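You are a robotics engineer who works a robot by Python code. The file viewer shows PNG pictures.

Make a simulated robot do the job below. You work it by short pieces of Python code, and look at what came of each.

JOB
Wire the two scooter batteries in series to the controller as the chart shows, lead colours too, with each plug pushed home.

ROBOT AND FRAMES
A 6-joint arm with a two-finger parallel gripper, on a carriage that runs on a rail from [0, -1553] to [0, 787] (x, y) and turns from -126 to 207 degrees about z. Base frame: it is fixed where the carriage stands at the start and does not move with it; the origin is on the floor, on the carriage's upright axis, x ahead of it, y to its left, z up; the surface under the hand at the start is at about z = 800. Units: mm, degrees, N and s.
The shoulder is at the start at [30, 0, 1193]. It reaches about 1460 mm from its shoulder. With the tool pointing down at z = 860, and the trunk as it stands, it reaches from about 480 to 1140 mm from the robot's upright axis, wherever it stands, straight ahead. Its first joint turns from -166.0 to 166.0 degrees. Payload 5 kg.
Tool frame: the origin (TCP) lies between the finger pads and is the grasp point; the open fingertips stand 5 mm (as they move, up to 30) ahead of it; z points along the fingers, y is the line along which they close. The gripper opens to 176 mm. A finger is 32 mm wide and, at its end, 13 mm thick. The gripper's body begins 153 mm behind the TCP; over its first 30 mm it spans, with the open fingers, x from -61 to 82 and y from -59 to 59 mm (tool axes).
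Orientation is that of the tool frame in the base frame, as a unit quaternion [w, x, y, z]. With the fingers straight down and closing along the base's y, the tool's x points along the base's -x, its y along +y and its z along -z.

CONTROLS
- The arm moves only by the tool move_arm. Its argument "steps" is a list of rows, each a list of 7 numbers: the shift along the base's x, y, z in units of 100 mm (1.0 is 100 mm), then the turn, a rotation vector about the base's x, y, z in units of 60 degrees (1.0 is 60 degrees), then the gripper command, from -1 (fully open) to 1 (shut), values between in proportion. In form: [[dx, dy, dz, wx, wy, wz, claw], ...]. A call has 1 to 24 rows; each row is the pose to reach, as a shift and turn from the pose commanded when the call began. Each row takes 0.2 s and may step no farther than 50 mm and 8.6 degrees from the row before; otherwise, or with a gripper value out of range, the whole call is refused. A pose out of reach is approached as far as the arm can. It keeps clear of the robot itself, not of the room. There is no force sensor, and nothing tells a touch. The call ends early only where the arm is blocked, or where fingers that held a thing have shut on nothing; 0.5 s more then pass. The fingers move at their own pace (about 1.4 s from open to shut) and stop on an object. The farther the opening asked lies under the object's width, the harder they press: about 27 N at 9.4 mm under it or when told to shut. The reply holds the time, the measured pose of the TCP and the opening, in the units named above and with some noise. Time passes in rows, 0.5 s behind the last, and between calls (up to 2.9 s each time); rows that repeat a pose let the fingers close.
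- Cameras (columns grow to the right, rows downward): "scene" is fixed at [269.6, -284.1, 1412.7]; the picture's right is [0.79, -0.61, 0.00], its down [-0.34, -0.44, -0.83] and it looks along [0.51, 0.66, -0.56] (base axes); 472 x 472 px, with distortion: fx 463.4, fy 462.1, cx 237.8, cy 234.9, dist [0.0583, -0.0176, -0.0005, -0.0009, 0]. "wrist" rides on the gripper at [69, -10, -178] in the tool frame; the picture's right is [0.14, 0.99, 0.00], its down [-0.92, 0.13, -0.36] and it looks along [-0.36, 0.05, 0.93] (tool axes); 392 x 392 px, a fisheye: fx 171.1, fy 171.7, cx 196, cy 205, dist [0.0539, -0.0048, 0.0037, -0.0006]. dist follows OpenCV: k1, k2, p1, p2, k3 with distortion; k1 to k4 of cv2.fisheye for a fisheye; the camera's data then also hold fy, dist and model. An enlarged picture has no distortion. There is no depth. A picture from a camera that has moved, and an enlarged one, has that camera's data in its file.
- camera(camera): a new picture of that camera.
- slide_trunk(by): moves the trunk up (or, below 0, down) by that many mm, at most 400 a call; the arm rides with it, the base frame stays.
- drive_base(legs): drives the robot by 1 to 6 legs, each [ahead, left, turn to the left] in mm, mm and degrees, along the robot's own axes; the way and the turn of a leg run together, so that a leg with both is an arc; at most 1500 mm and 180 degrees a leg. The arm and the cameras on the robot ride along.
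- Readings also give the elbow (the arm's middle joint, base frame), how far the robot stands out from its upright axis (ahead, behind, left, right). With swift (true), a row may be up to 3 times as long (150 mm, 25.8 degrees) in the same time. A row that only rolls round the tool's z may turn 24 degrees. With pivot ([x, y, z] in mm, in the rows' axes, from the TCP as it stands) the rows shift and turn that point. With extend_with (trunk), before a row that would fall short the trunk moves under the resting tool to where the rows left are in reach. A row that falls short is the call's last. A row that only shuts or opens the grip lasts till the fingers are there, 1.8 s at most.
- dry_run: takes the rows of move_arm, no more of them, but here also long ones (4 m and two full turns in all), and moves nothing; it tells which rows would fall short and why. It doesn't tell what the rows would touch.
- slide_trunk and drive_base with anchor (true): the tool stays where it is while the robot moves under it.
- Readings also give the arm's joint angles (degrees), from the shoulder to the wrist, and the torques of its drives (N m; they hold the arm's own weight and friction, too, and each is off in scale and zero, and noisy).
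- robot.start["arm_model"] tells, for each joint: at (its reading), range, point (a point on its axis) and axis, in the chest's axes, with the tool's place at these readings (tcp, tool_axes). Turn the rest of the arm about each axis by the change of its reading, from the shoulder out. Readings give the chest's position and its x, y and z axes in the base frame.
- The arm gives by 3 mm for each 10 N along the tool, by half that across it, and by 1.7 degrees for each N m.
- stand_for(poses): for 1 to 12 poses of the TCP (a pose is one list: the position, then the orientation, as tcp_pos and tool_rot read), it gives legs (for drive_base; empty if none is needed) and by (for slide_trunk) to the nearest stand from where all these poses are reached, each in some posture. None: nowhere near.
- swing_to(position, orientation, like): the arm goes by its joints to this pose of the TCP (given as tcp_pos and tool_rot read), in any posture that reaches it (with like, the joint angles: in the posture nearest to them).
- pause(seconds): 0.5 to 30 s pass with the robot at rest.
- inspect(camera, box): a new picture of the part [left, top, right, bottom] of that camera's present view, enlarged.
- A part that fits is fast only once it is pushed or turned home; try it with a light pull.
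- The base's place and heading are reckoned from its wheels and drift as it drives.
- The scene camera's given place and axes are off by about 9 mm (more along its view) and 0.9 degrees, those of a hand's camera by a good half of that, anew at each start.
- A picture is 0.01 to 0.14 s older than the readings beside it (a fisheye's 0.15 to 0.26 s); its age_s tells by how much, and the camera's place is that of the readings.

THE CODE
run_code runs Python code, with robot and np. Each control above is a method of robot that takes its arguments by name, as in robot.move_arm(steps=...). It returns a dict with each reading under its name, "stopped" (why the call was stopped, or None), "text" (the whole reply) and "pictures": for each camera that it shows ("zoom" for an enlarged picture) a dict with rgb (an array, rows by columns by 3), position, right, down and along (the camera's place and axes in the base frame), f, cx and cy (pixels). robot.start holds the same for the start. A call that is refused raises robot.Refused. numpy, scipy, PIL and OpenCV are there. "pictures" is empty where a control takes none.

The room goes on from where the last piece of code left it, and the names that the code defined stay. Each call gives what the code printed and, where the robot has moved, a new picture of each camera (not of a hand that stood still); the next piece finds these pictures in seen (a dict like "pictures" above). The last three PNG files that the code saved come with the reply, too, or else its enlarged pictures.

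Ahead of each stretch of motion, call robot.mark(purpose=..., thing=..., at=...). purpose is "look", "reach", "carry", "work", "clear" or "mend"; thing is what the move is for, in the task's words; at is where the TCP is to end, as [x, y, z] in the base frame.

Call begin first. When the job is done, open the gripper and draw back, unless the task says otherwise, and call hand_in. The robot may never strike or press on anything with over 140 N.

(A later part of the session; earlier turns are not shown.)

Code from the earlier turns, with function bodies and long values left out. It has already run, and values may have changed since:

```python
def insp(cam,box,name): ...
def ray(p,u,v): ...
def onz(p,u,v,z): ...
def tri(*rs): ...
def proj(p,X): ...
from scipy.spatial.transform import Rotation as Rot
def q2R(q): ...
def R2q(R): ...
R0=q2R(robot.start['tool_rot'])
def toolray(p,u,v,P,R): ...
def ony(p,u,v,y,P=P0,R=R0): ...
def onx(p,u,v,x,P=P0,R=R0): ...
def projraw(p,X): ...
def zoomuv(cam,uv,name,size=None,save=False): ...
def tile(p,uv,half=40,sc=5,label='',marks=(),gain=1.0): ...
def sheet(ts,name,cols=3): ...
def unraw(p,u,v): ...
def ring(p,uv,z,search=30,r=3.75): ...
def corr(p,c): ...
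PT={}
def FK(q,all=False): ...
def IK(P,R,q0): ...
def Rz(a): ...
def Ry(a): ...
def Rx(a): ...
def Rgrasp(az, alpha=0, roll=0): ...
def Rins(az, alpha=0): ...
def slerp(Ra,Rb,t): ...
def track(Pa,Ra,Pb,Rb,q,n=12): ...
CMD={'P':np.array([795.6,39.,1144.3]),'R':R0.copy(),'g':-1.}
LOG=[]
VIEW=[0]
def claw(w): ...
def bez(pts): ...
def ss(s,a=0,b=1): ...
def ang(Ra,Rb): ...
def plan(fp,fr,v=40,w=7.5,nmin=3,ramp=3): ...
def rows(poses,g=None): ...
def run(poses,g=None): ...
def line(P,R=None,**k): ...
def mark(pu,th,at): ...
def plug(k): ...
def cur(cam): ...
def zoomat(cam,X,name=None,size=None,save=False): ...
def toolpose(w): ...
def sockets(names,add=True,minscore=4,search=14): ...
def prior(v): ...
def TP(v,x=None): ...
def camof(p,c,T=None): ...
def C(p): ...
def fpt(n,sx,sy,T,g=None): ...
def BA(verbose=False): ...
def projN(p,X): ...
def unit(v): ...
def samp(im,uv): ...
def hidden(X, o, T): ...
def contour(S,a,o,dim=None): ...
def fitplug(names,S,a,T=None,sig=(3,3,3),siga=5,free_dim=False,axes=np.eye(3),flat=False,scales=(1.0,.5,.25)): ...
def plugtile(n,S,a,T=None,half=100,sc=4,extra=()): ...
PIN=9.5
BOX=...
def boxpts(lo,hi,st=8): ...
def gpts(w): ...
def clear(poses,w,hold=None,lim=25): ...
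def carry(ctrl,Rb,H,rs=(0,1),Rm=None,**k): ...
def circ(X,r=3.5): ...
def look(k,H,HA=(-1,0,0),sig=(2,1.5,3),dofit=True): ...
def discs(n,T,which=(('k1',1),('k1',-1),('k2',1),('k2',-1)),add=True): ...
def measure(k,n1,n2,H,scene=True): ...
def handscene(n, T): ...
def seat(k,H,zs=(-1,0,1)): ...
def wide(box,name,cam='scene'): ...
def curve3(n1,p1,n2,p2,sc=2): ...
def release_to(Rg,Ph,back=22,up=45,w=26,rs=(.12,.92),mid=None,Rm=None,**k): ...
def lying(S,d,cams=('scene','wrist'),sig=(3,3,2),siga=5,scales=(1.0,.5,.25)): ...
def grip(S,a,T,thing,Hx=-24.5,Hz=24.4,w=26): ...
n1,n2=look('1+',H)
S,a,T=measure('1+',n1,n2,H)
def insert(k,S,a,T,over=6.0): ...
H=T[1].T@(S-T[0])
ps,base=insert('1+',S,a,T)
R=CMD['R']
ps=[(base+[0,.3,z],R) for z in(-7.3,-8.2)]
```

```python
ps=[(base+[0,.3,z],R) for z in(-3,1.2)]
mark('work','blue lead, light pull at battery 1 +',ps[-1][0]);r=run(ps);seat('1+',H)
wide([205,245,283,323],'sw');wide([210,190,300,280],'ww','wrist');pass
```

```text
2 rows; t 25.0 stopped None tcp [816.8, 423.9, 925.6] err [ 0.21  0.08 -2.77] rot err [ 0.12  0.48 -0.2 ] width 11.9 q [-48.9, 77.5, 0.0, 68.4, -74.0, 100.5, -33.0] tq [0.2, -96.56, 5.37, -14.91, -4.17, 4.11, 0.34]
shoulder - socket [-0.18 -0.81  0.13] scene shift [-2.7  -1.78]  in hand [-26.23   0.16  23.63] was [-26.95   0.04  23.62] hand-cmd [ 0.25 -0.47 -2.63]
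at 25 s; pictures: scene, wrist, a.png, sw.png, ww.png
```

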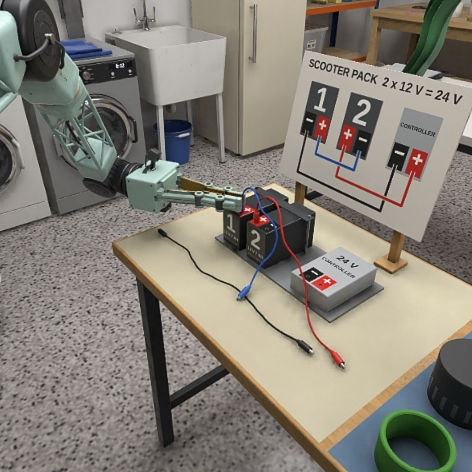

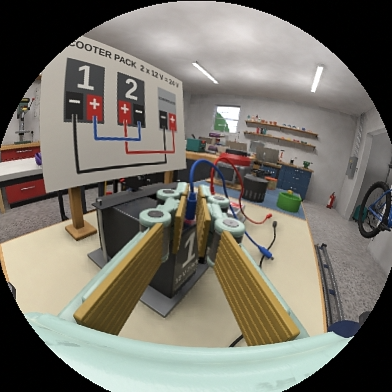

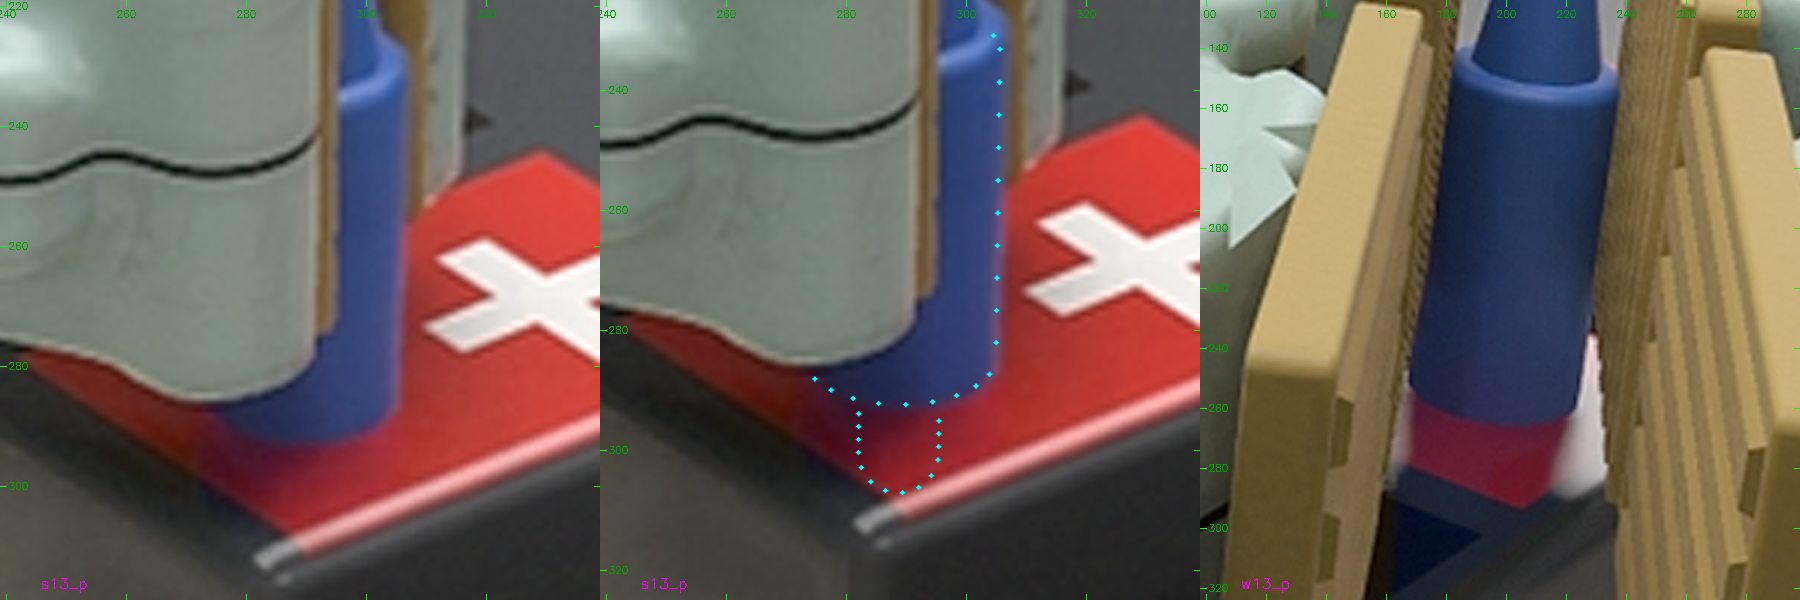

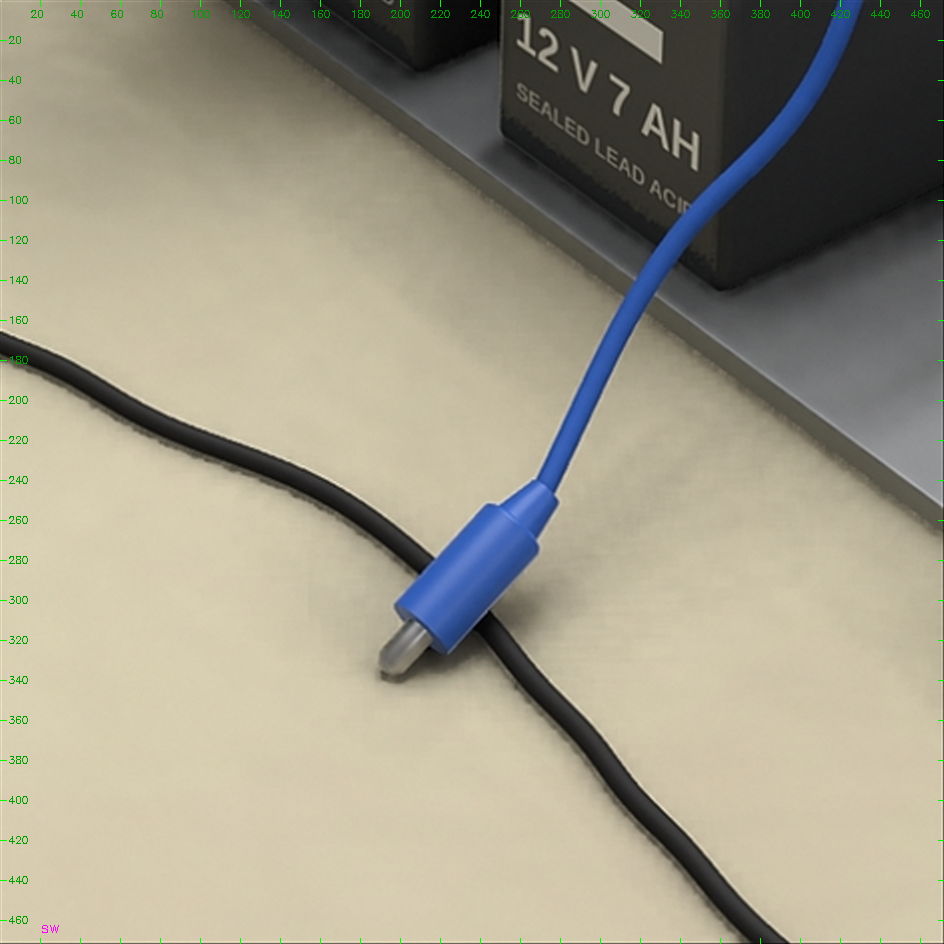

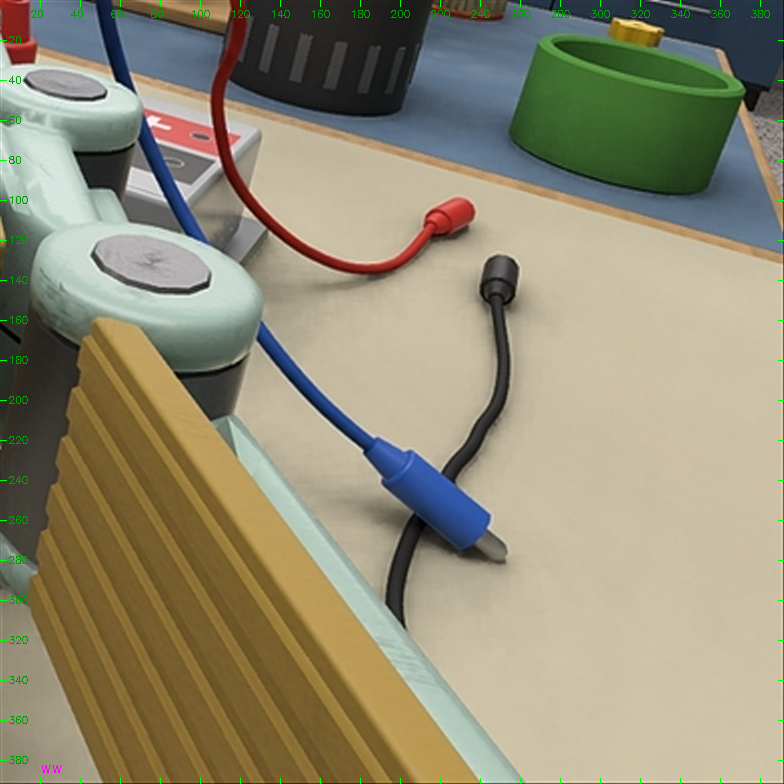

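```python
b_,e1=tri(ray(C('sw'),196.5,332),ray(C('ww'),249,275.5));c_,e2=tri(ray(C('sw'),273.5,245),ray(C('ww'),186,223));print(b_,e1,c_,e2,np.linalg.norm(b_-c_))
a=unit(b_-c_);S,a=fitplug(['sw','ww'],b_-7*a,a,None,sig=(2,2,2));print(S,a,'az',np.degrees(np.arctan2(a[1],a[0])),'dip',np.degrees(np.arcsin(-a[2])))
blk=np.array([onz(C('sw'),u/2,v/2,801) for u,v in[(0,342),(100,392),(200,442),(300,482),(370,522),(425,568),(490,622),(560,705),(640,800),(720,885)]]);print(blk)
t=np.linspace(0,len(blk)-1,150);blkd=np.c_[[np.interp(t,range(len(blk)),blk[:,i]) for i in range(3)]].T
def Rtilt(a,alpha,roll):
    az=np.degrees(np.arctan2(a[1],a[0]));dip=np.degrees(np.arcsin(-a[2]));return Rz(az)@Ry(dip)@Rx(roll)@Ry(-alpha)@R0
F=np.vstack([boxpts([-16,11,0],[16,24,29],2),boxpts([-16,-24,0],[16,-11,29],2)])
qn=np.array(LOG[-1]['joint angles'])
for al,sc_,off in[(0,10,3.5),(10,9,2),(20,8,0),(30,8,0)]:
    for ro in(-10,-15,-20,-25):
        Rg=Rtilt(a,al,ro);nrm=Rtilt(a,0,ro)[:,2];Pg=S-sc_*a+off*nrm-Rg@np.array([-16,0,28]);X=Pg+F@Rg.T
        Q=track(CMD['P'],CMD['R'],Pg,Rg,qn)
        print(al,ro,'z',Rg[:,2],'table',(X[:,2].min()-798.8).round(1),'black',(np.linalg.norm(X[:,None]-blkd[None],axis=2).min()-2.2).round(1),Q[-1].round(),'H',Rg.T@(S-Pg))
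wide([215,170,305,310],'sw2');wide([170,145,285,275],'ww2','wrist');pass
```

```text
[706.52 261.87 801.51] [0.5490734973498455, 0.5490734973502055] [742.19 265.09 818.68] [0.7758722058602769, 0.7758722058600817] 39.715777305066105
[713.15 262.69 804.68] [-0.9  -0.08 -0.42] az -175.12194805729956 dip 25.135159514542906
[[706.16 375.15 801.  ]
 [711.86 352.19 801.  ]
 [717.44 329.77 801.  ]
 [724.56 310.04 801.  ]
 [727.45 293.9  801.  ]
 [727.27 278.4  801.  ]
 [727.12 260.57 801.  ]
 [722.98 237.08 801.  ]
 [718.41 211.25 801.  ]
 [715.54 188.19 801.  ]]
0 -10 z [ 0.4   0.21 -0.89] table 2.3 black -0.3 [ -19.   47.    0.  128. -191.   22.   22.    0.] H [-26.    0.   24.5]
0 -15 z [ 0.39  0.29 -0.87] table 0.6 black -1.0 [ -16.   48.    0.  128. -204.   25.   32.    0.] H [-26.    0.   24.5]
0 -20 z [ 0.37  0.37 -0.85] table -1.1 black -1.4 [ -13.   49.    0.  128. -216.   29.   40.    0.] H [-26.    0.   24.5]
0 -25 z [ 0.35  0.45 -0.82] table -2.7 black -1.7 [ -10.   50.    0.  128. -225.   33.   45.    0.] H [-26.    0.   24.5]
10 -10 z [ 0.24  0.19 -0.95] table 3.2 black -0.2 [ -18.   47.    0.  120. -237.    8.   67.    0.] H [-25.21  -0.    27.59]
10 -15 z [ 0.22  0.27 -0.93] table 1.4 black -1.0 [ -15.   47.    0.  121. -246.   13.   73.    0.] H [-25.21   0.    27.59]
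10 -20 z [ 0.21  0.36 -0.91] table -0.3 black -1.4 [ -12.   48.    0.  121. -252.   19.   75.    0.] H [-25.21  -0.    27.59]
10 -25 z [ 0.19  0.43 -0.88] table -2.0 black -1.7 [ -10.   49.    0.  120. -257.   24.   76.    0.] H [-25.21  -0.    27.59]
20 -10 z [ 0.07  0.17 -0.98] table 4.5 black 0.3 [ -17.   48.    0.  113.   33.   15. -204.    0.] H [-23.52   0.    30.74]
20 -15 z [ 0.05  0.25 -0.97] table 2.7 black -1.0 [ -14.   48.    0.  113. -131.  -18.  -43.    0.] H [-23.52  -0.    30.74]
20 -20 z [ 0.04  0.33 -0.94] table 0.9 black -1.8 [ -12.   49.    0.  113. -302.   21.  124.    0.] H [-23.52   0.    30.74]
20 -25 z [ 0.02  0.4  -0.92] table -0.8 black -1.6 [ -10.   50.    0.  113. -296.   26.  115.    0.] H [-23.52   0.    30.74]
30 -10 z [-0.1   0.14 -0.98] table 2.0 black 0.2 [ -16.   51.    0.  104.   19.   30. -190.    0.] H [-22.93   0.    32.  ]
30 -15 z [-0.12  0.22 -0.97] table 0.5 black -1.1 [ -14.   51.    0.  104.   27.   31. -202.    0.] H [-22.93   0.    32.  ]
30 -20 z [-0.13  0.29 -0.95] table -0.9 black -2.0 [ -12.   52.    0.  104.   34.   33. -212.    0.] H [-22.93  -0.    32.  ]
30 -25 z [-0.15  0.35 -0.92] table -2.2 black -1.6 [ -10.   52.    0.  104. -140.  -36.  -41.    0.] H [-22.93  -0.    32.  ]
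at 25 s; pictures: sw2.png, ww2.png
```

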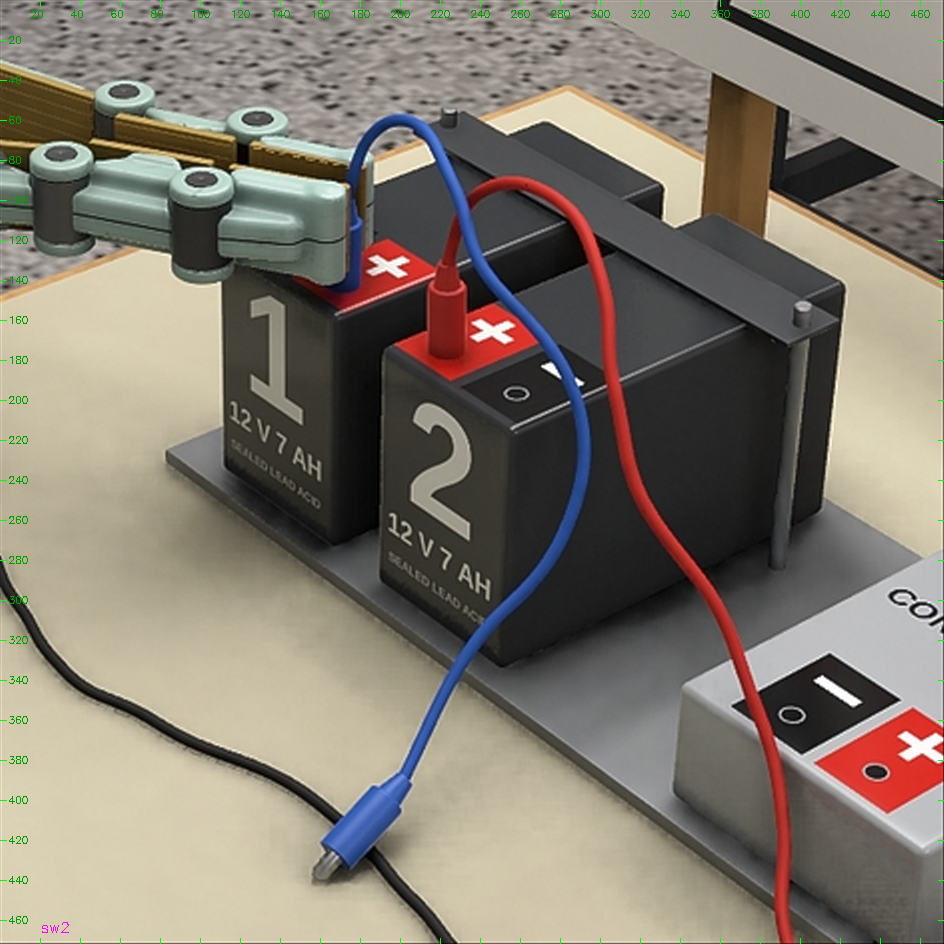

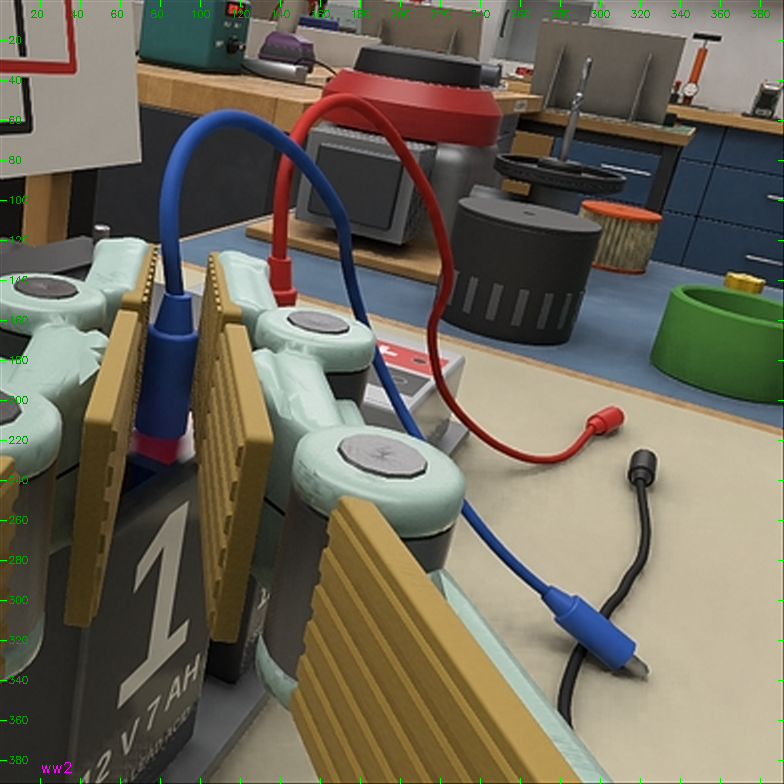

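```python
for al,sc_,off in[(0,10,3.7)]:
    for ro in(0,5,8,12):
        Rg=Rtilt(a,al,ro);Pg=S-Rg@np.array([-26,0,24.3]);X=Pg+F@Rg.T
        Q=track(CMD['P'],CMD['R'],Pg,Rg,qn)
        print(al,ro,'z',Rg[:,2],'table',(X[:,2].min()-798.8).round(1),'black',(np.linalg.norm(X[:,None]-blkd[None],axis=2).min()-2.2).round(1),Q[-1].round())
Sb,ab=S.copy(),a.copy()
BOX['p2+']=([822,343,899],[835,356,975]);BOX['p1+']=([822,397,899],[835,410,975]);BOX['bluecable']=([780,270,850],[815,385,975])
Rg=Rtilt(a,0,7);Pg=S-Rg@np.array([-26,0,24.3]);Ph=Pg-25*Rg[:,2]
base=base+[0,.3,-.7]
ps,gs=release_to(Rg,Ph,up=10,w=24,mid=[(690,420,940),(680,310,920)]);clear(ps,24)
print(np.array([P+28*R[:,2] for P,R in ps]).round())
```

```text
0 0 z [ 0.42  0.04 -0.91] table 5.9 black 1.5 [ -24.   47.    0.  126. -154.   19.   -7.    0.]
0 5 z [ 0.43 -0.05 -0.9 ] table 4.0 black 1.4 [ -27.   48.    0.  124. -133.   19.  -24.    0.]
0 8 z [ 0.43 -0.1  -0.9 ] table 2.9 black 0.2 [ -29.   48.    0.  123. -122.   21.  -34.    0.]
0 12 z [ 0.43 -0.17 -0.89] table 1.4 black -1.1 [ -31.   49.    0.  122. -110.   23.  -44.    0.]
17 rows {('fing', 'bat1'): (9.9, 1), ('fing', 'bat2'): (23.9, 1), ('fing', 'p1+'): (3.1, 0), ('fing', 'bluecable'): (1.6, 1)} 
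 q end [ -28.79   45.64    0.    124.77 -122.73   19.61  -33.2 ] min q5 19.0 max step [4.9  4.38 0.   8.   7.07 7.37 2.3 ]
every row is in reach
[[831. 400. 927.]
 [831. 400. 927.]
 [824. 411. 927.]
 [809. 425. 928.]
 [794. 427. 928.]
 [780. 421. 926.]
 [766. 411. 924.]
 [754. 398. 921.]
 [742. 383. 917.]
 [731. 366. 913.]
 [722. 349. 908.]
 [715. 330. 902.]
 [710. 312. 895.]
 [708. 293. 885.]
 [712. 277. 868.]
 [722. 268. 846.]
 [727. 267. 835.]]
at 25 s; pictures: scene, wrist
```

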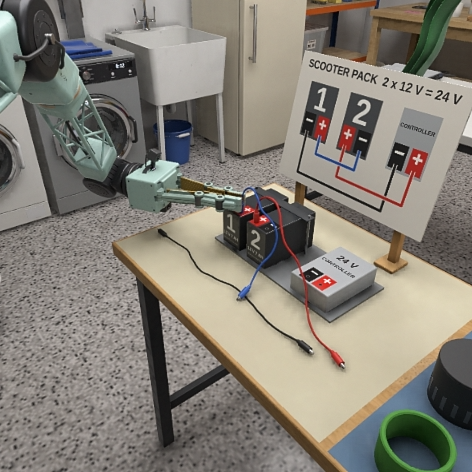

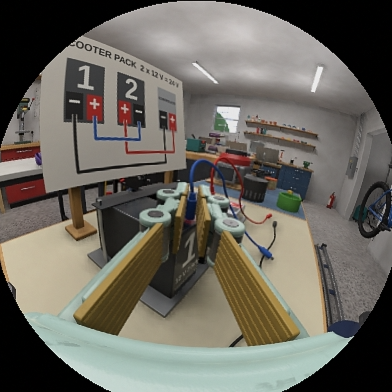

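```python
def plan(fp,fr,v=40,w=7.5,nmin=3,ramp=3,soft=.75):
    S=np.linspace(0,1,201);Ps=[fp(s) for s in S];Rs=[fr(s) for s in S]
    m=np.r_[0,np.cumsum([max(np.linalg.norm(Ps[i+1]-Ps[i])/v,ang(Rs[i],Rs[i+1])/w,1e-9) for i in range(200)])]
    n=nmin
    while True:
        k=np.arange(n);vel=np.minimum(1,np.minimum(k+1,n-k-soft)/ramp)
        if vel.sum()>=m[-1]:break
        n+=1
    return [(fp(s),fr(s)) for s in np.interp(np.cumsum(vel)/vel.sum()*m[-1],m,S)]
Rg=Rtilt(ab,0,6);Pg=Sb-Rg@np.array([-26,0,24.3]);Ph=Pg-25*Rg[:,2]
ps,gs=release_to(Rg,Ph,up=10,w=24,mid=[(690,420,940),(680,310,920)])
mark('clear','blue lead, plug in battery 1 +',ps[1][0]);r=run(ps[:2],gs[:2])
mark('reach','blue lead, plug for battery 2 -',Pg);r=run(ps[2:],gs[2:])
def lying(S,d,cams=('scene','wrist'),sig=(3,3,2),siga=5,scales=(1.0,.5,.25),flat=True):
    T=TP(VIEW[0]);ns=[zoomat(c,S-10*d+([0,0,25] if c=='scene' else 0),'g') for c in cams]
    S,a=fitplug(ns,S,d,T,sig=sig,siga=siga,flat=flat,scales=scales)
    print('shoulder',S,'az',np.degrees(np.arctan2(a[1],a[0])).round(1),'in tool',T[1].T@(S-T[0]),T[1].T@a,'hand-cmd',T[0]-CMD['P'])
    sheet([plugtile(n,S,a,T,110,3) for n in ns],'a',2);return S,a,T
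S,a,T=lying(Sb,ab,flat=False)
```

```text
2 rows; t 26.1 stopped None tcp [817.4, 424.6, 927.1] err [0.81 0.78 0.63] rot err [-0.2   0.1  -0.27] width 23.9 q [-48.9, 77.7, 0.0, 68.0, -74.2, 100.9, -32.9] tq [-0.13, -87.96, 3.16, -14.41, -1.85, 2.4, 0.5]
16 rows; t 29.8 stopped None tcp [716.7, 267.1, 859.3] err [ 1.28 -0.96 -0.81] rot err [-0.36  0.01 -0.09] width 23.9 q [-28.3, 45.5, 0.0, 125.1, -125.8, 19.2, -30.7] tq [-0.05, -66.3, 3.14, -7.51, -0.09, 1.07, 0.45]
shoulder [715.29 263.45 804.35] az -175.9 in tool [-24.46  -1.05  49.41] [-1.   -0.02  0.03] hand-cmd [ 0.77 -0.14 -0.81]
at 30 s; pictures: scene, wrist, a.png
```

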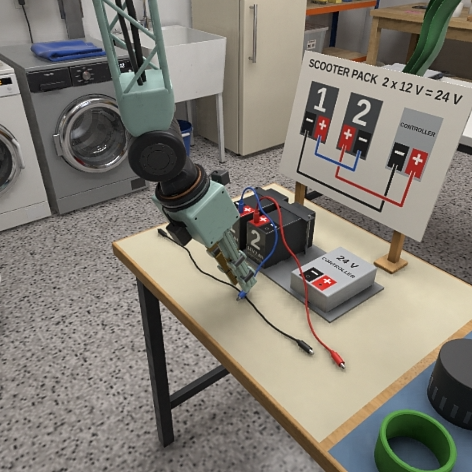

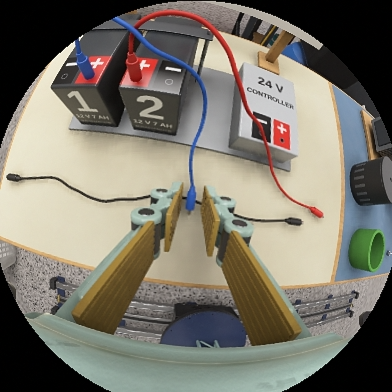

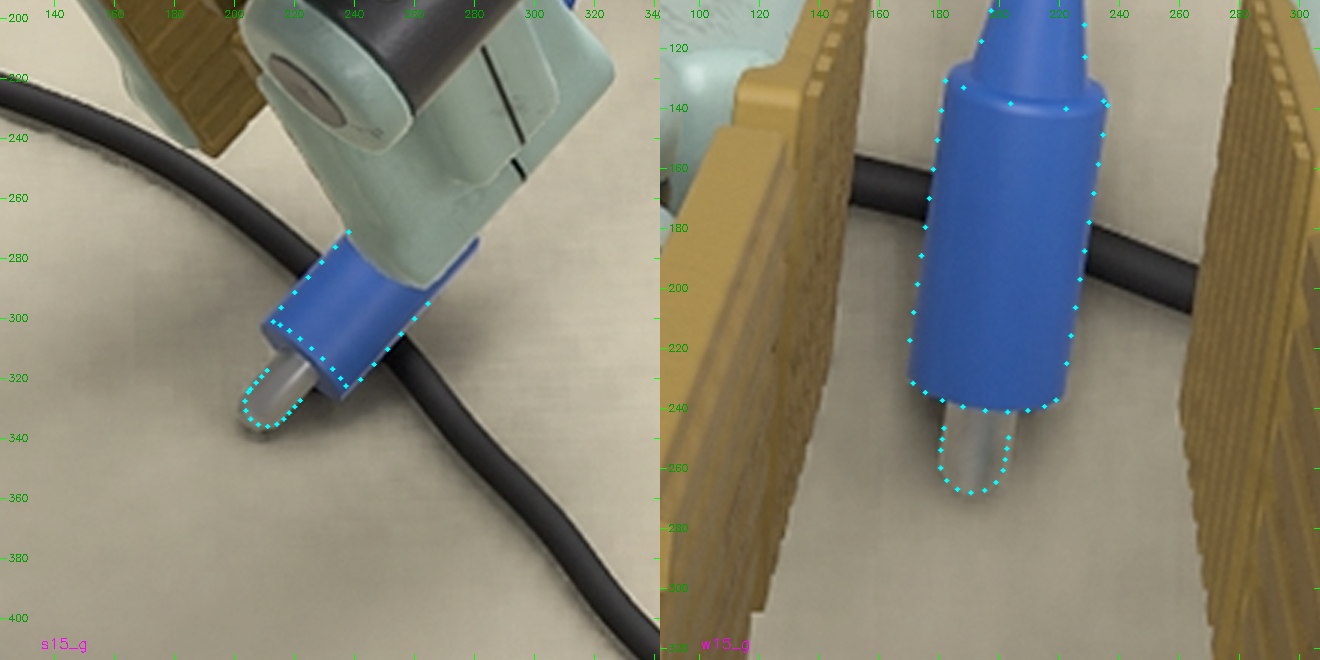

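```python
ts=sockets(['1-','2-','c+'],minscore=6);BA();S,a,T=lying(Sb,ab,flat=False)
H=grip(S,a,T,'blue lead, plug for battery 2 -',Hx=-25.5,Hz=24.4,w=24)
tgt=PT['2-']+[0,0,PIN+6];BOX.pop('bluecable')
ps=carry([(712,270,880),(750,300,935),tgt+[-25,0,25],tgt],Rins(-20),H,rs=(.04,.85),v=32)
clear(ps,12,H);print(np.array([P+R@H for P,R in ps]).round())
```

```text
1- [2.4  0.89] 3.56 12.6
2- [-0.02  0.12] 3.55 9.2
c+ [-1.25 -1.19] 3.56 11.1
cost 29.6 scene [  0.56  -2.18 -21.85   0.76   0.71   0.16] wrist [ 2.86  1.37 10.65  0.31  0.12  0.38] finger [ 16.67  17.95 -40.58  19.09 -90.68  15.19 -36.14  -1.49] view 15 [-0.41 -0.05  0.38  0.03 -0.02 -0.01 24.38  0.  ]
  1- [828.59 437.39 899.27] [0.4  0.45 0.37]
  1+ [828.6  403.51 899.26] [0.35 0.4  0.36]
  2+ [828.59 349.48 899.25] [0.3  0.31 0.36]
  2- [828.56 315.47 899.27] [0.3  0.3  0.37]
  c- [828.65 188.51 848.96] [0.37 0.37 0.46]
  c+ [828.73 154.65 848.94] [0.36 0.37 0.45]
[]
shoulder [714.85 263.4  804.05] az -176.1 in tool [-24.8   -1.08  50.  ] [-1.   -0.02  0.02] hand-cmd [ 0.35 -0.19 -0.43]
5 rows; t 31.6 stopped None tcp [727.6, 265.5, 837.3] err [ 0.58 -1.36 -0.01] rot err [ 0.09  0.2  -0.01] width 12.1 q [-27.5, 47.8, 0.0, 123.6, -129.3, 19.4, -26.8] tq [-0.68, -67.95, 4.69, -7.51, -0.21, 1.11, 0.46]
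in hand [-26.25   0.    24.42] [-1.   -0.    0.03]
13 rows {('fing', 'table'): (14.9, 0), ('plug', 'table'): (5.9, 0), ('fing', 'p2+'): (4.7, 12), ('plug', 'bat2'): (5.8, 12), ('plug', 'p2+'): (19.8, 12), ('fing', 'bat2'): (24.8, 12)} 
 q end [ -43.44   66.34    0.    116.17 -116.54   91.12    2.24] min q5 19.0 max step [2.74 4.04 0.   3.88 2.68 8.87 6.12]
every row is in reach
[[714. 265. 815.]
 [716. 268. 835.]
 [722. 274. 861.]
 [730. 280. 880.]
 [738. 285. 894.]
 [748. 291. 905.]
 [758. 296. 914.]
 [770. 301. 921.]
 [783. 306. 926.]
 [799. 311. 927.]
 [816. 314. 924.]
 [827. 315. 917.]
 [829. 315. 915.]]
at 32 s; pictures: scene, wrist, a.png, g.png
```

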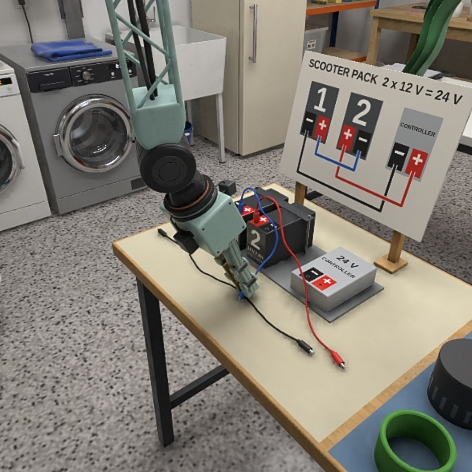

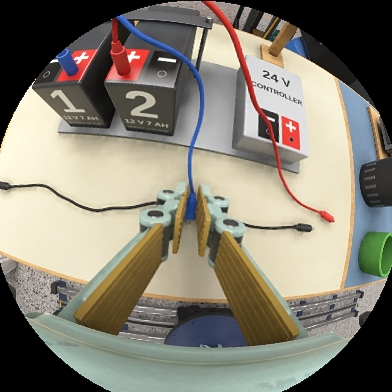

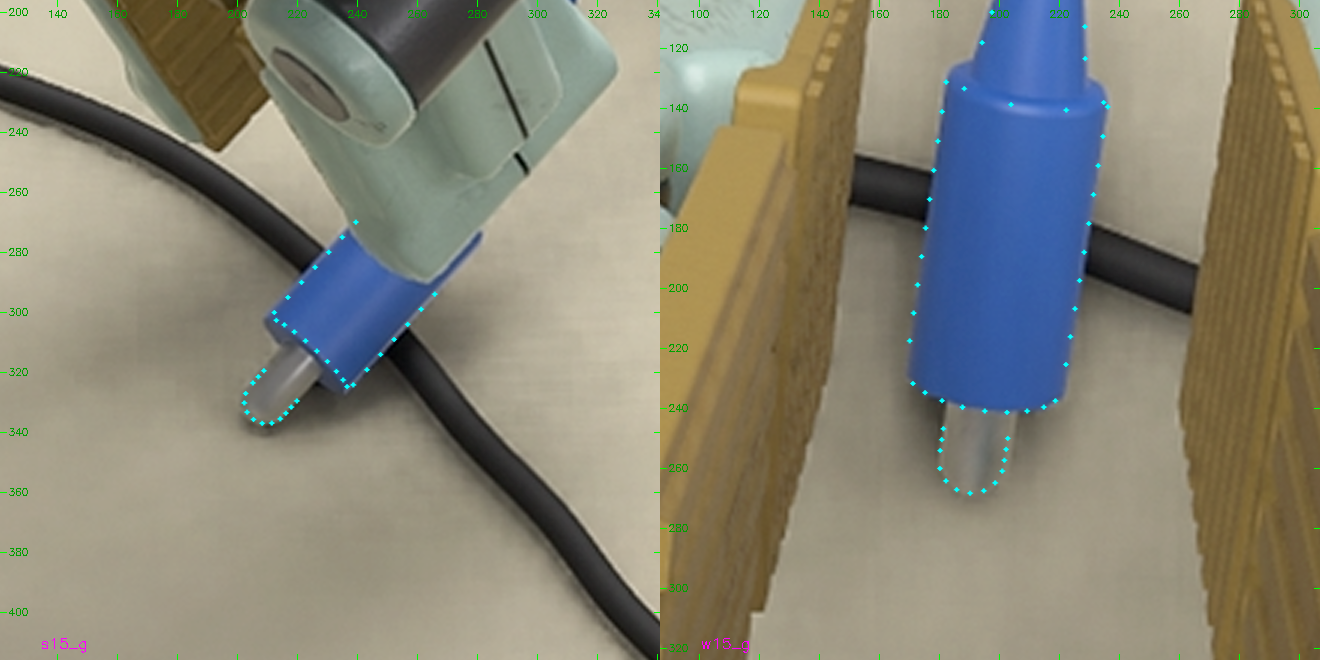

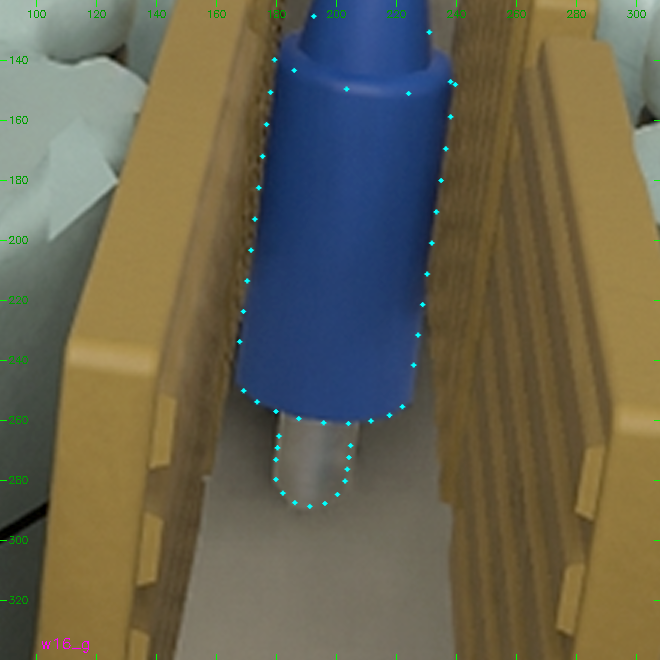

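```python
ps=carry([(712,270,880),(750,298,935),tgt+[-25,-3,25],tgt],Rins(-15),H,rs=(.04,.85),v=32)
clear(ps,12,H)
mark('carry','blue lead, plug for battery 2 -',ps[-1][0]);r=run(ps)
n1,n2=look('2-',H);S,a,T=measure('2-',n1,n2,H)
```

```text
13 rows {('fing', 'table'): (14.8, 0), ('plug', 'table'): (5.7, 0), ('fing', 'p2+'): (6.0, 12), ('plug', 'bat2'): (5.8, 12), ('plug', 'p2+'): (20.2, 12)} 
 q end [ -42.01   66.29    0.    119.48 -122.85   93.14    4.84] min q5 19.0 max step [2.49 4.1  0.   3.52 3.01 9.17 6.89]
every row is in reach
13 rows; t 34.6 stopped None tcp [805.5, 321.1, 940.4] err [ 0.53 -0.69 -0.62] rot err [-0.16  0.02  0.05] width 12.1 q [-42.0, 66.3, 0.0, 119.4, -122.8, 93.2, 4.6] tq [-1.42, -74.82, 3.74, -0.89, 0.23, 3.07, 0.36]
discs [('k1', 1, array([-4.62,  0.42,  0.96]), 0.5), ('k1', -1, array([-3.19,  1.74,  0.96]), 0.48), ('k2', 1, array([-4.75,  0.01,  0.98]), 0.48), ('k2', -1, array([-3.42,  1.24,  0.97]), 0.49)]
ring [182.11 311.62] 3.5647323880530726 8.626773635988068
cost 31.4 scene [  0.87  -1.93 -21.77   0.78   0.69   0.14] wrist [ 2.85  1.34 10.55  0.29  0.13  0.37] finger [ 16.72  17.89 -40.69  19.04 -90.78  15.2  -36.2   -1.56] view 17 [-0.46 -0.01 -0.01 -0.02  0.04 -0.03 23.47 -0.15]
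  1- [828.61 437.46 899.36] [0.39 0.42 0.34]
  1+ [828.61 403.58 899.35] [0.34 0.38 0.33]
  2+ [828.63 349.54 899.34] [0.3  0.29 0.33]
  2- [828.62 315.54 899.37] [0.3  0.27 0.33]
  c- [828.74 188.57 849.05] [0.36 0.35 0.43]
  c+ [828.83 154.7  849.03] [0.35 0.36 0.43]
[]
in hand [-26.23   0.19  23.89] [-1.    0.    0.01] axis [ 0.01 -0.01 -1.  ] ball - socket [-0.58  0.16  7.64] shoulder - socket [-0.65  0.22 14.74] hand-cmd [-0.02  0.44 -0.7 ]
at 35 s; pictures: scene, wrist, b.png, a.png
```

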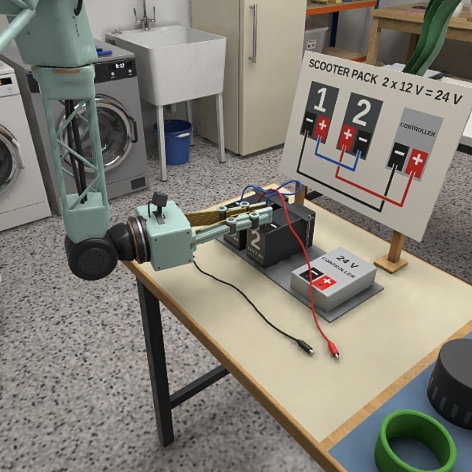

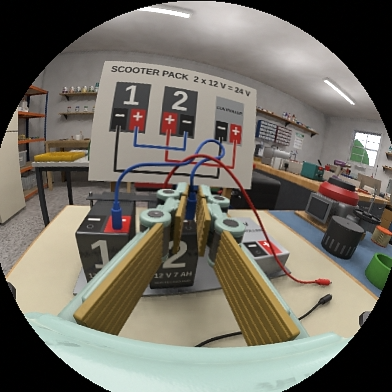

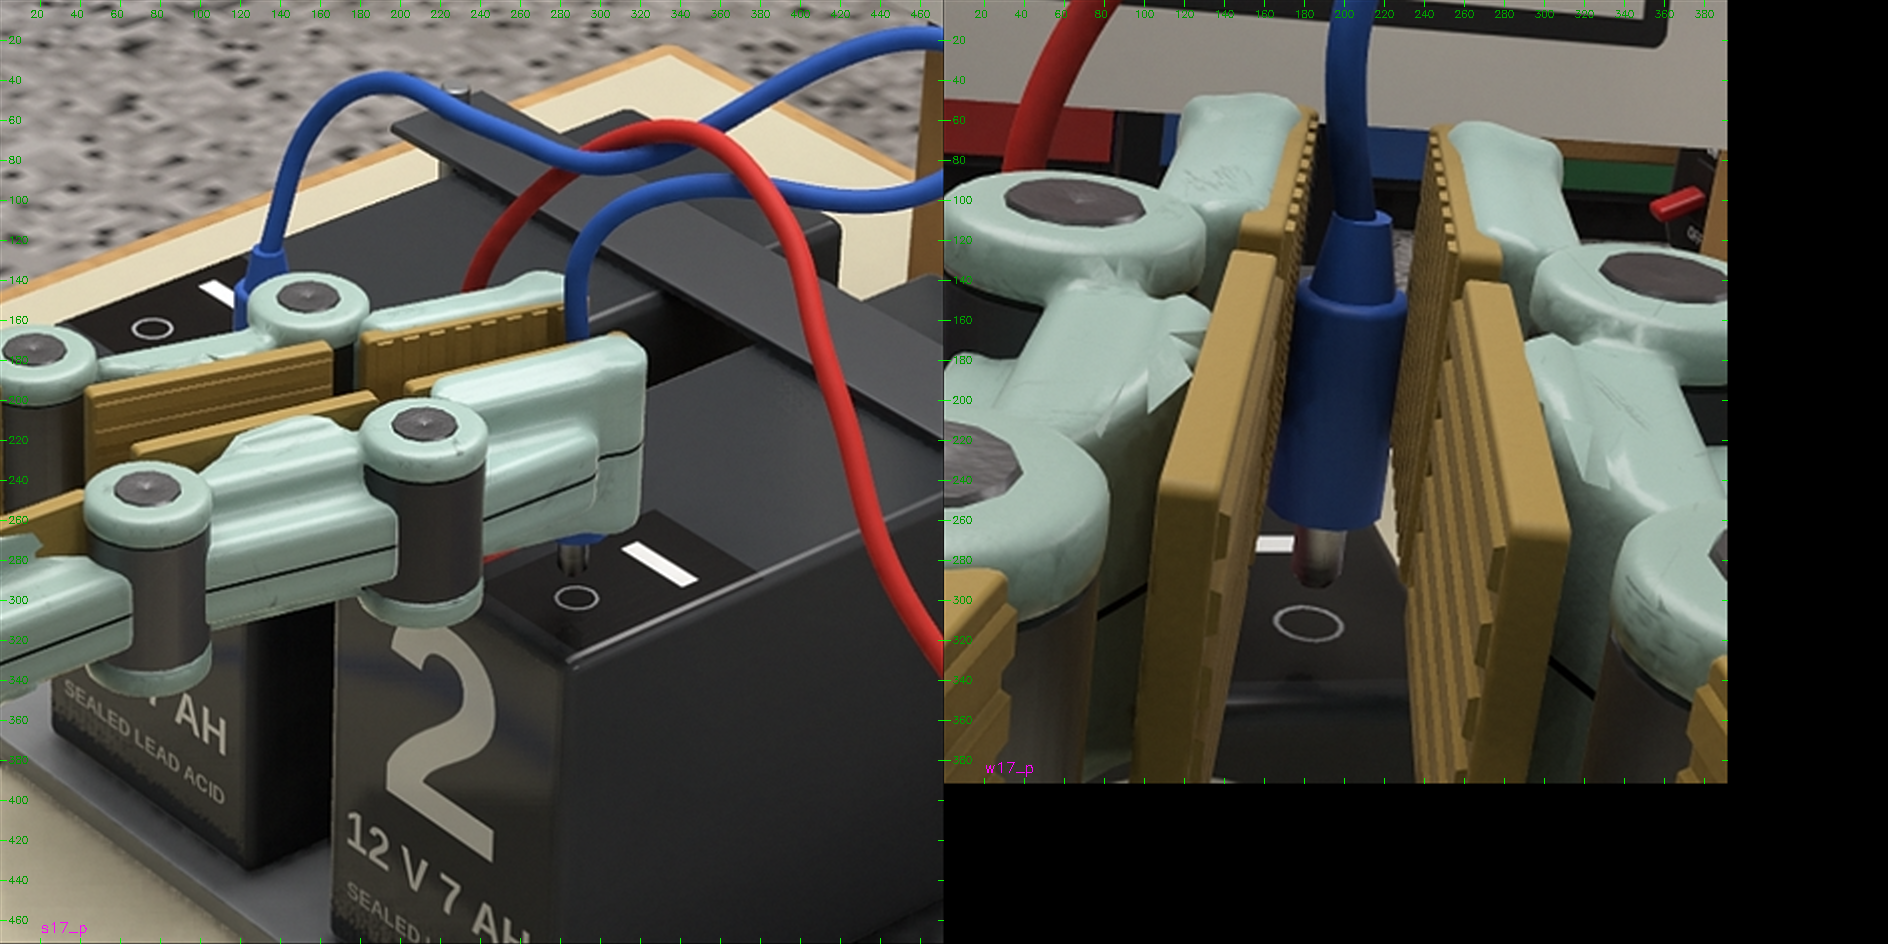

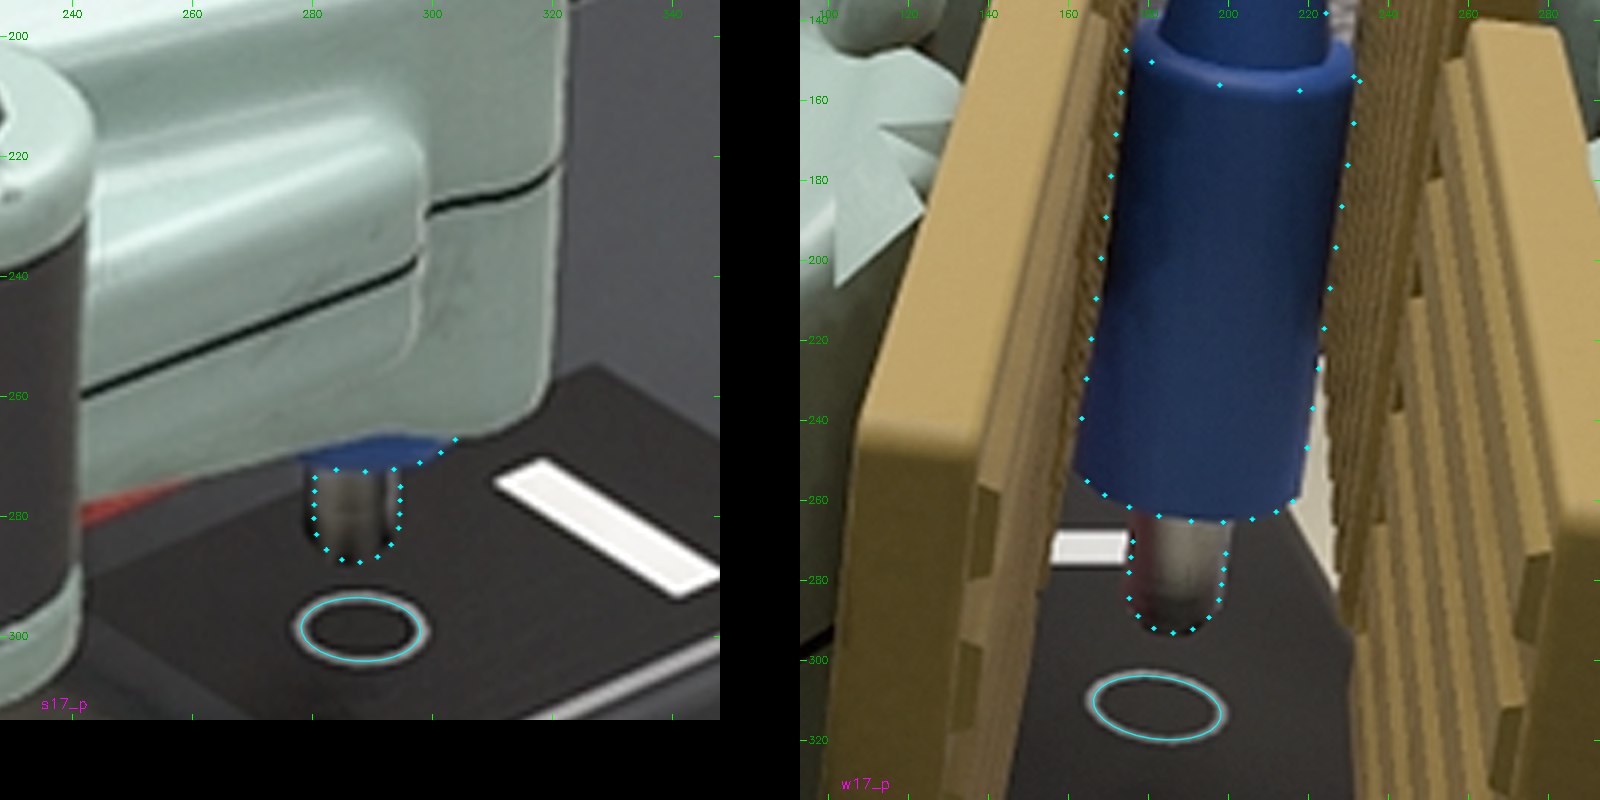

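```python
def insert(k,S,a,T,over=6.5):
    rv=np.cross(a,[0,0,-1]);dR=Rot.from_rotvec(.8*rv).as_matrix();R=dR@CMD['R'];B=S+4*a
    base=CMD['P']+(PT[k]-[0,0,4]-dR@(B-T[0])-T[0]);h=(S-PT[k])[2]
    hs=[max(h-2.5,11.5),10.,6.5,2.5,-1.5,1.2-over,-over]
    return [(base+[0,0,z],R) for z in hs],base
H=T[1].T@(S-T[0]);ps,base=insert('2-',S-[.2,0,0],a,T)
mark('work','blue lead, plug into battery 2 -',ps[-1][0]);r=run(ps);seat('2-',H)
```

```text
7 rows; t 36.7 stopped None tcp [805.7, 321.1, 925.2] err [-0.34 -0.29  5.18] rot err [-0.29 -0.82 -0.12] width 12.1 q [-41.9, 67.9, 0.0, 118.4, -122.8, 93.7, 5.5] tq [-1.84, -61.09, 5.84, -0.26, -0.54, -3.7, 0.44]
shoulder - socket [ 0.96  0.24 -1.22] scene shift [-3.43  4.08]  in hand [-26.22   0.13  23.91] was [-26.23   0.19  23.89] hand-cmd [0.33 0.69 4.22]
at 37 s; pictures: scene, wrist, a.png
```

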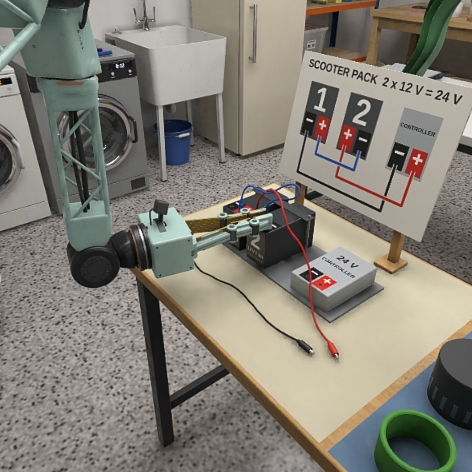

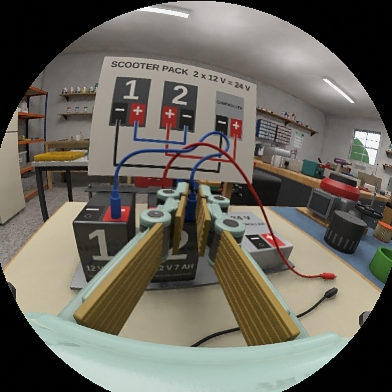

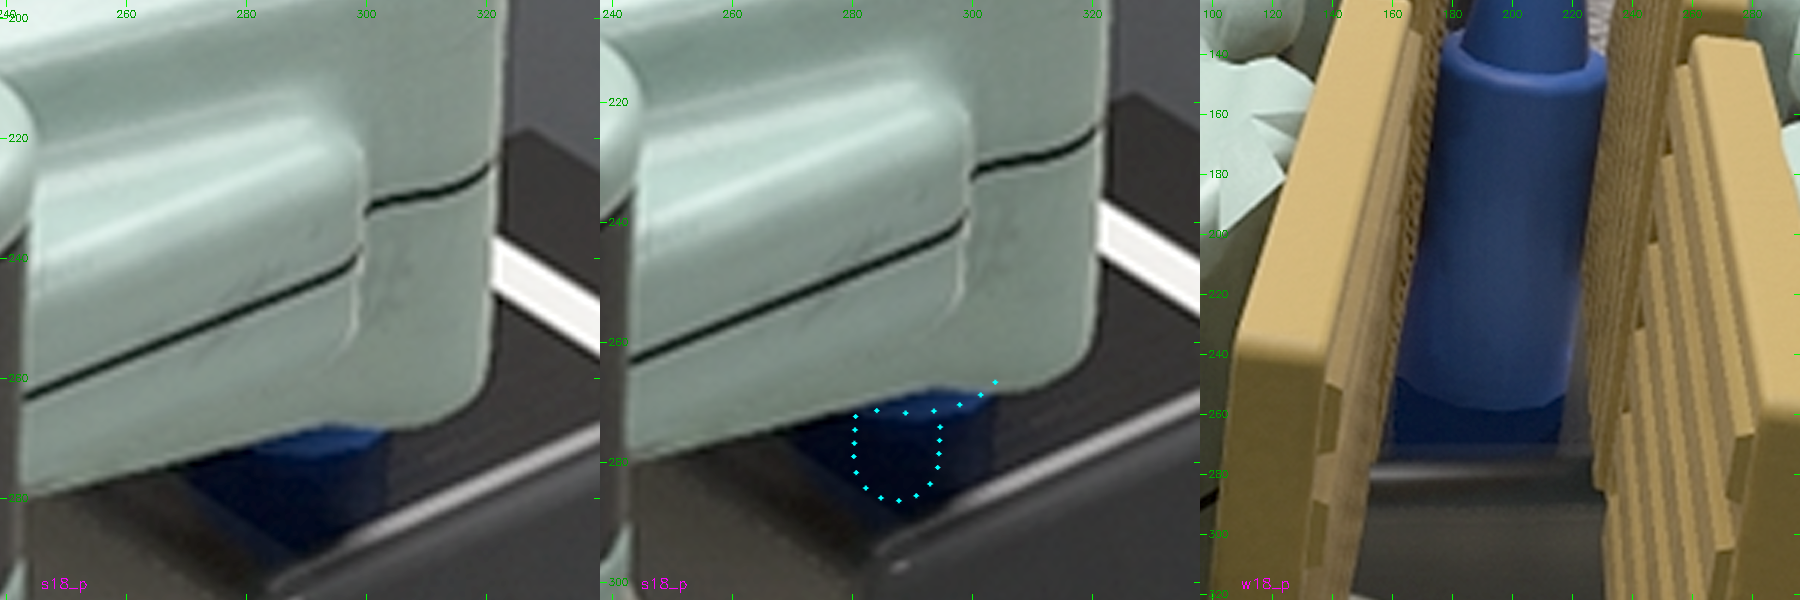

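```python
R=CMD['R'];ps=[(base+[0,0,z],R) for z in(-2,1.0)]
mark('work','blue lead, light pull at battery 2 -',ps[-1][0]);r=run(ps);seat('2-',H)
BOX['p2-']=([822,309,899],[835,322,975])
gp,az,d=plug('blktipL');Rg=Rgrasp(az);Pg=gp-1.*d-24.4*Rg[:,2];Ph=Pg-25*Rg[:,2]
base=base+[0,0,-.7]
ps,gs=release_to(Rg,Ph,back=38,up=5,w=18,rs=(.15,.92),mid=[(700,450,930)]);clear(ps,18)
print(np.array([P+28*R[:,2] for P,R in ps]).round())
```

```text
2 rows; t 37.4 stopped None tcp [806.2, 321.0, 925.6] err [ 0.16 -0.39 -1.92] rot err [-0.07  0.29 -0.03] width 12.1 q [-41.9, 67.3, 0.0, 118.8, -122.9, 92.6, 5.2] tq [-0.69, -76.49, 4.68, -2.63, 0.2, 3.77, 0.4]
shoulder - socket [ 0.73 -0.45 -0.83] scene shift [-4.05  0.72]  in hand [-26.22   0.21  23.9 ] was [-26.23   0.19  23.89] hand-cmd [ 0.62 -0.03 -2.44]
22 rows {('fing', 'bat2'): (10.0, 1), ('fing', 'p2+'): (3.0, 2), ('fing', 'p2-'): (1.1, 0)} 
 q end [-39.15  54.94   0.    87.     0.    38.06 -51.85] min q5 38.0 max step [ 3.08  2.87  0.    2.79 10.    7.05  6.13]
every row is in reach
[[833. 314. 926.]
 [833. 314. 926.]
 [821. 318. 926.]
 [796. 325. 926.]
 [772. 337. 926.]
 [759. 346. 924.]
 [750. 356. 921.]
 [743. 367. 919.]
 [737. 379. 916.]
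 [732. 391. 913.]
 [728. 405. 910.]
 [725. 419. 906.]
 [722. 434. 903.]
 [719. 450. 899.]
 [717. 467. 894.]
 [716. 484. 889.]
 [715. 502. 883.]
 [714. 521. 874.]
 [714. 540. 862.]
 [714. 553. 845.]
 [715. 557. 829.]
 [715. 557. 826.]]
at 37 s; pictures: scene, wrist, a.png
```

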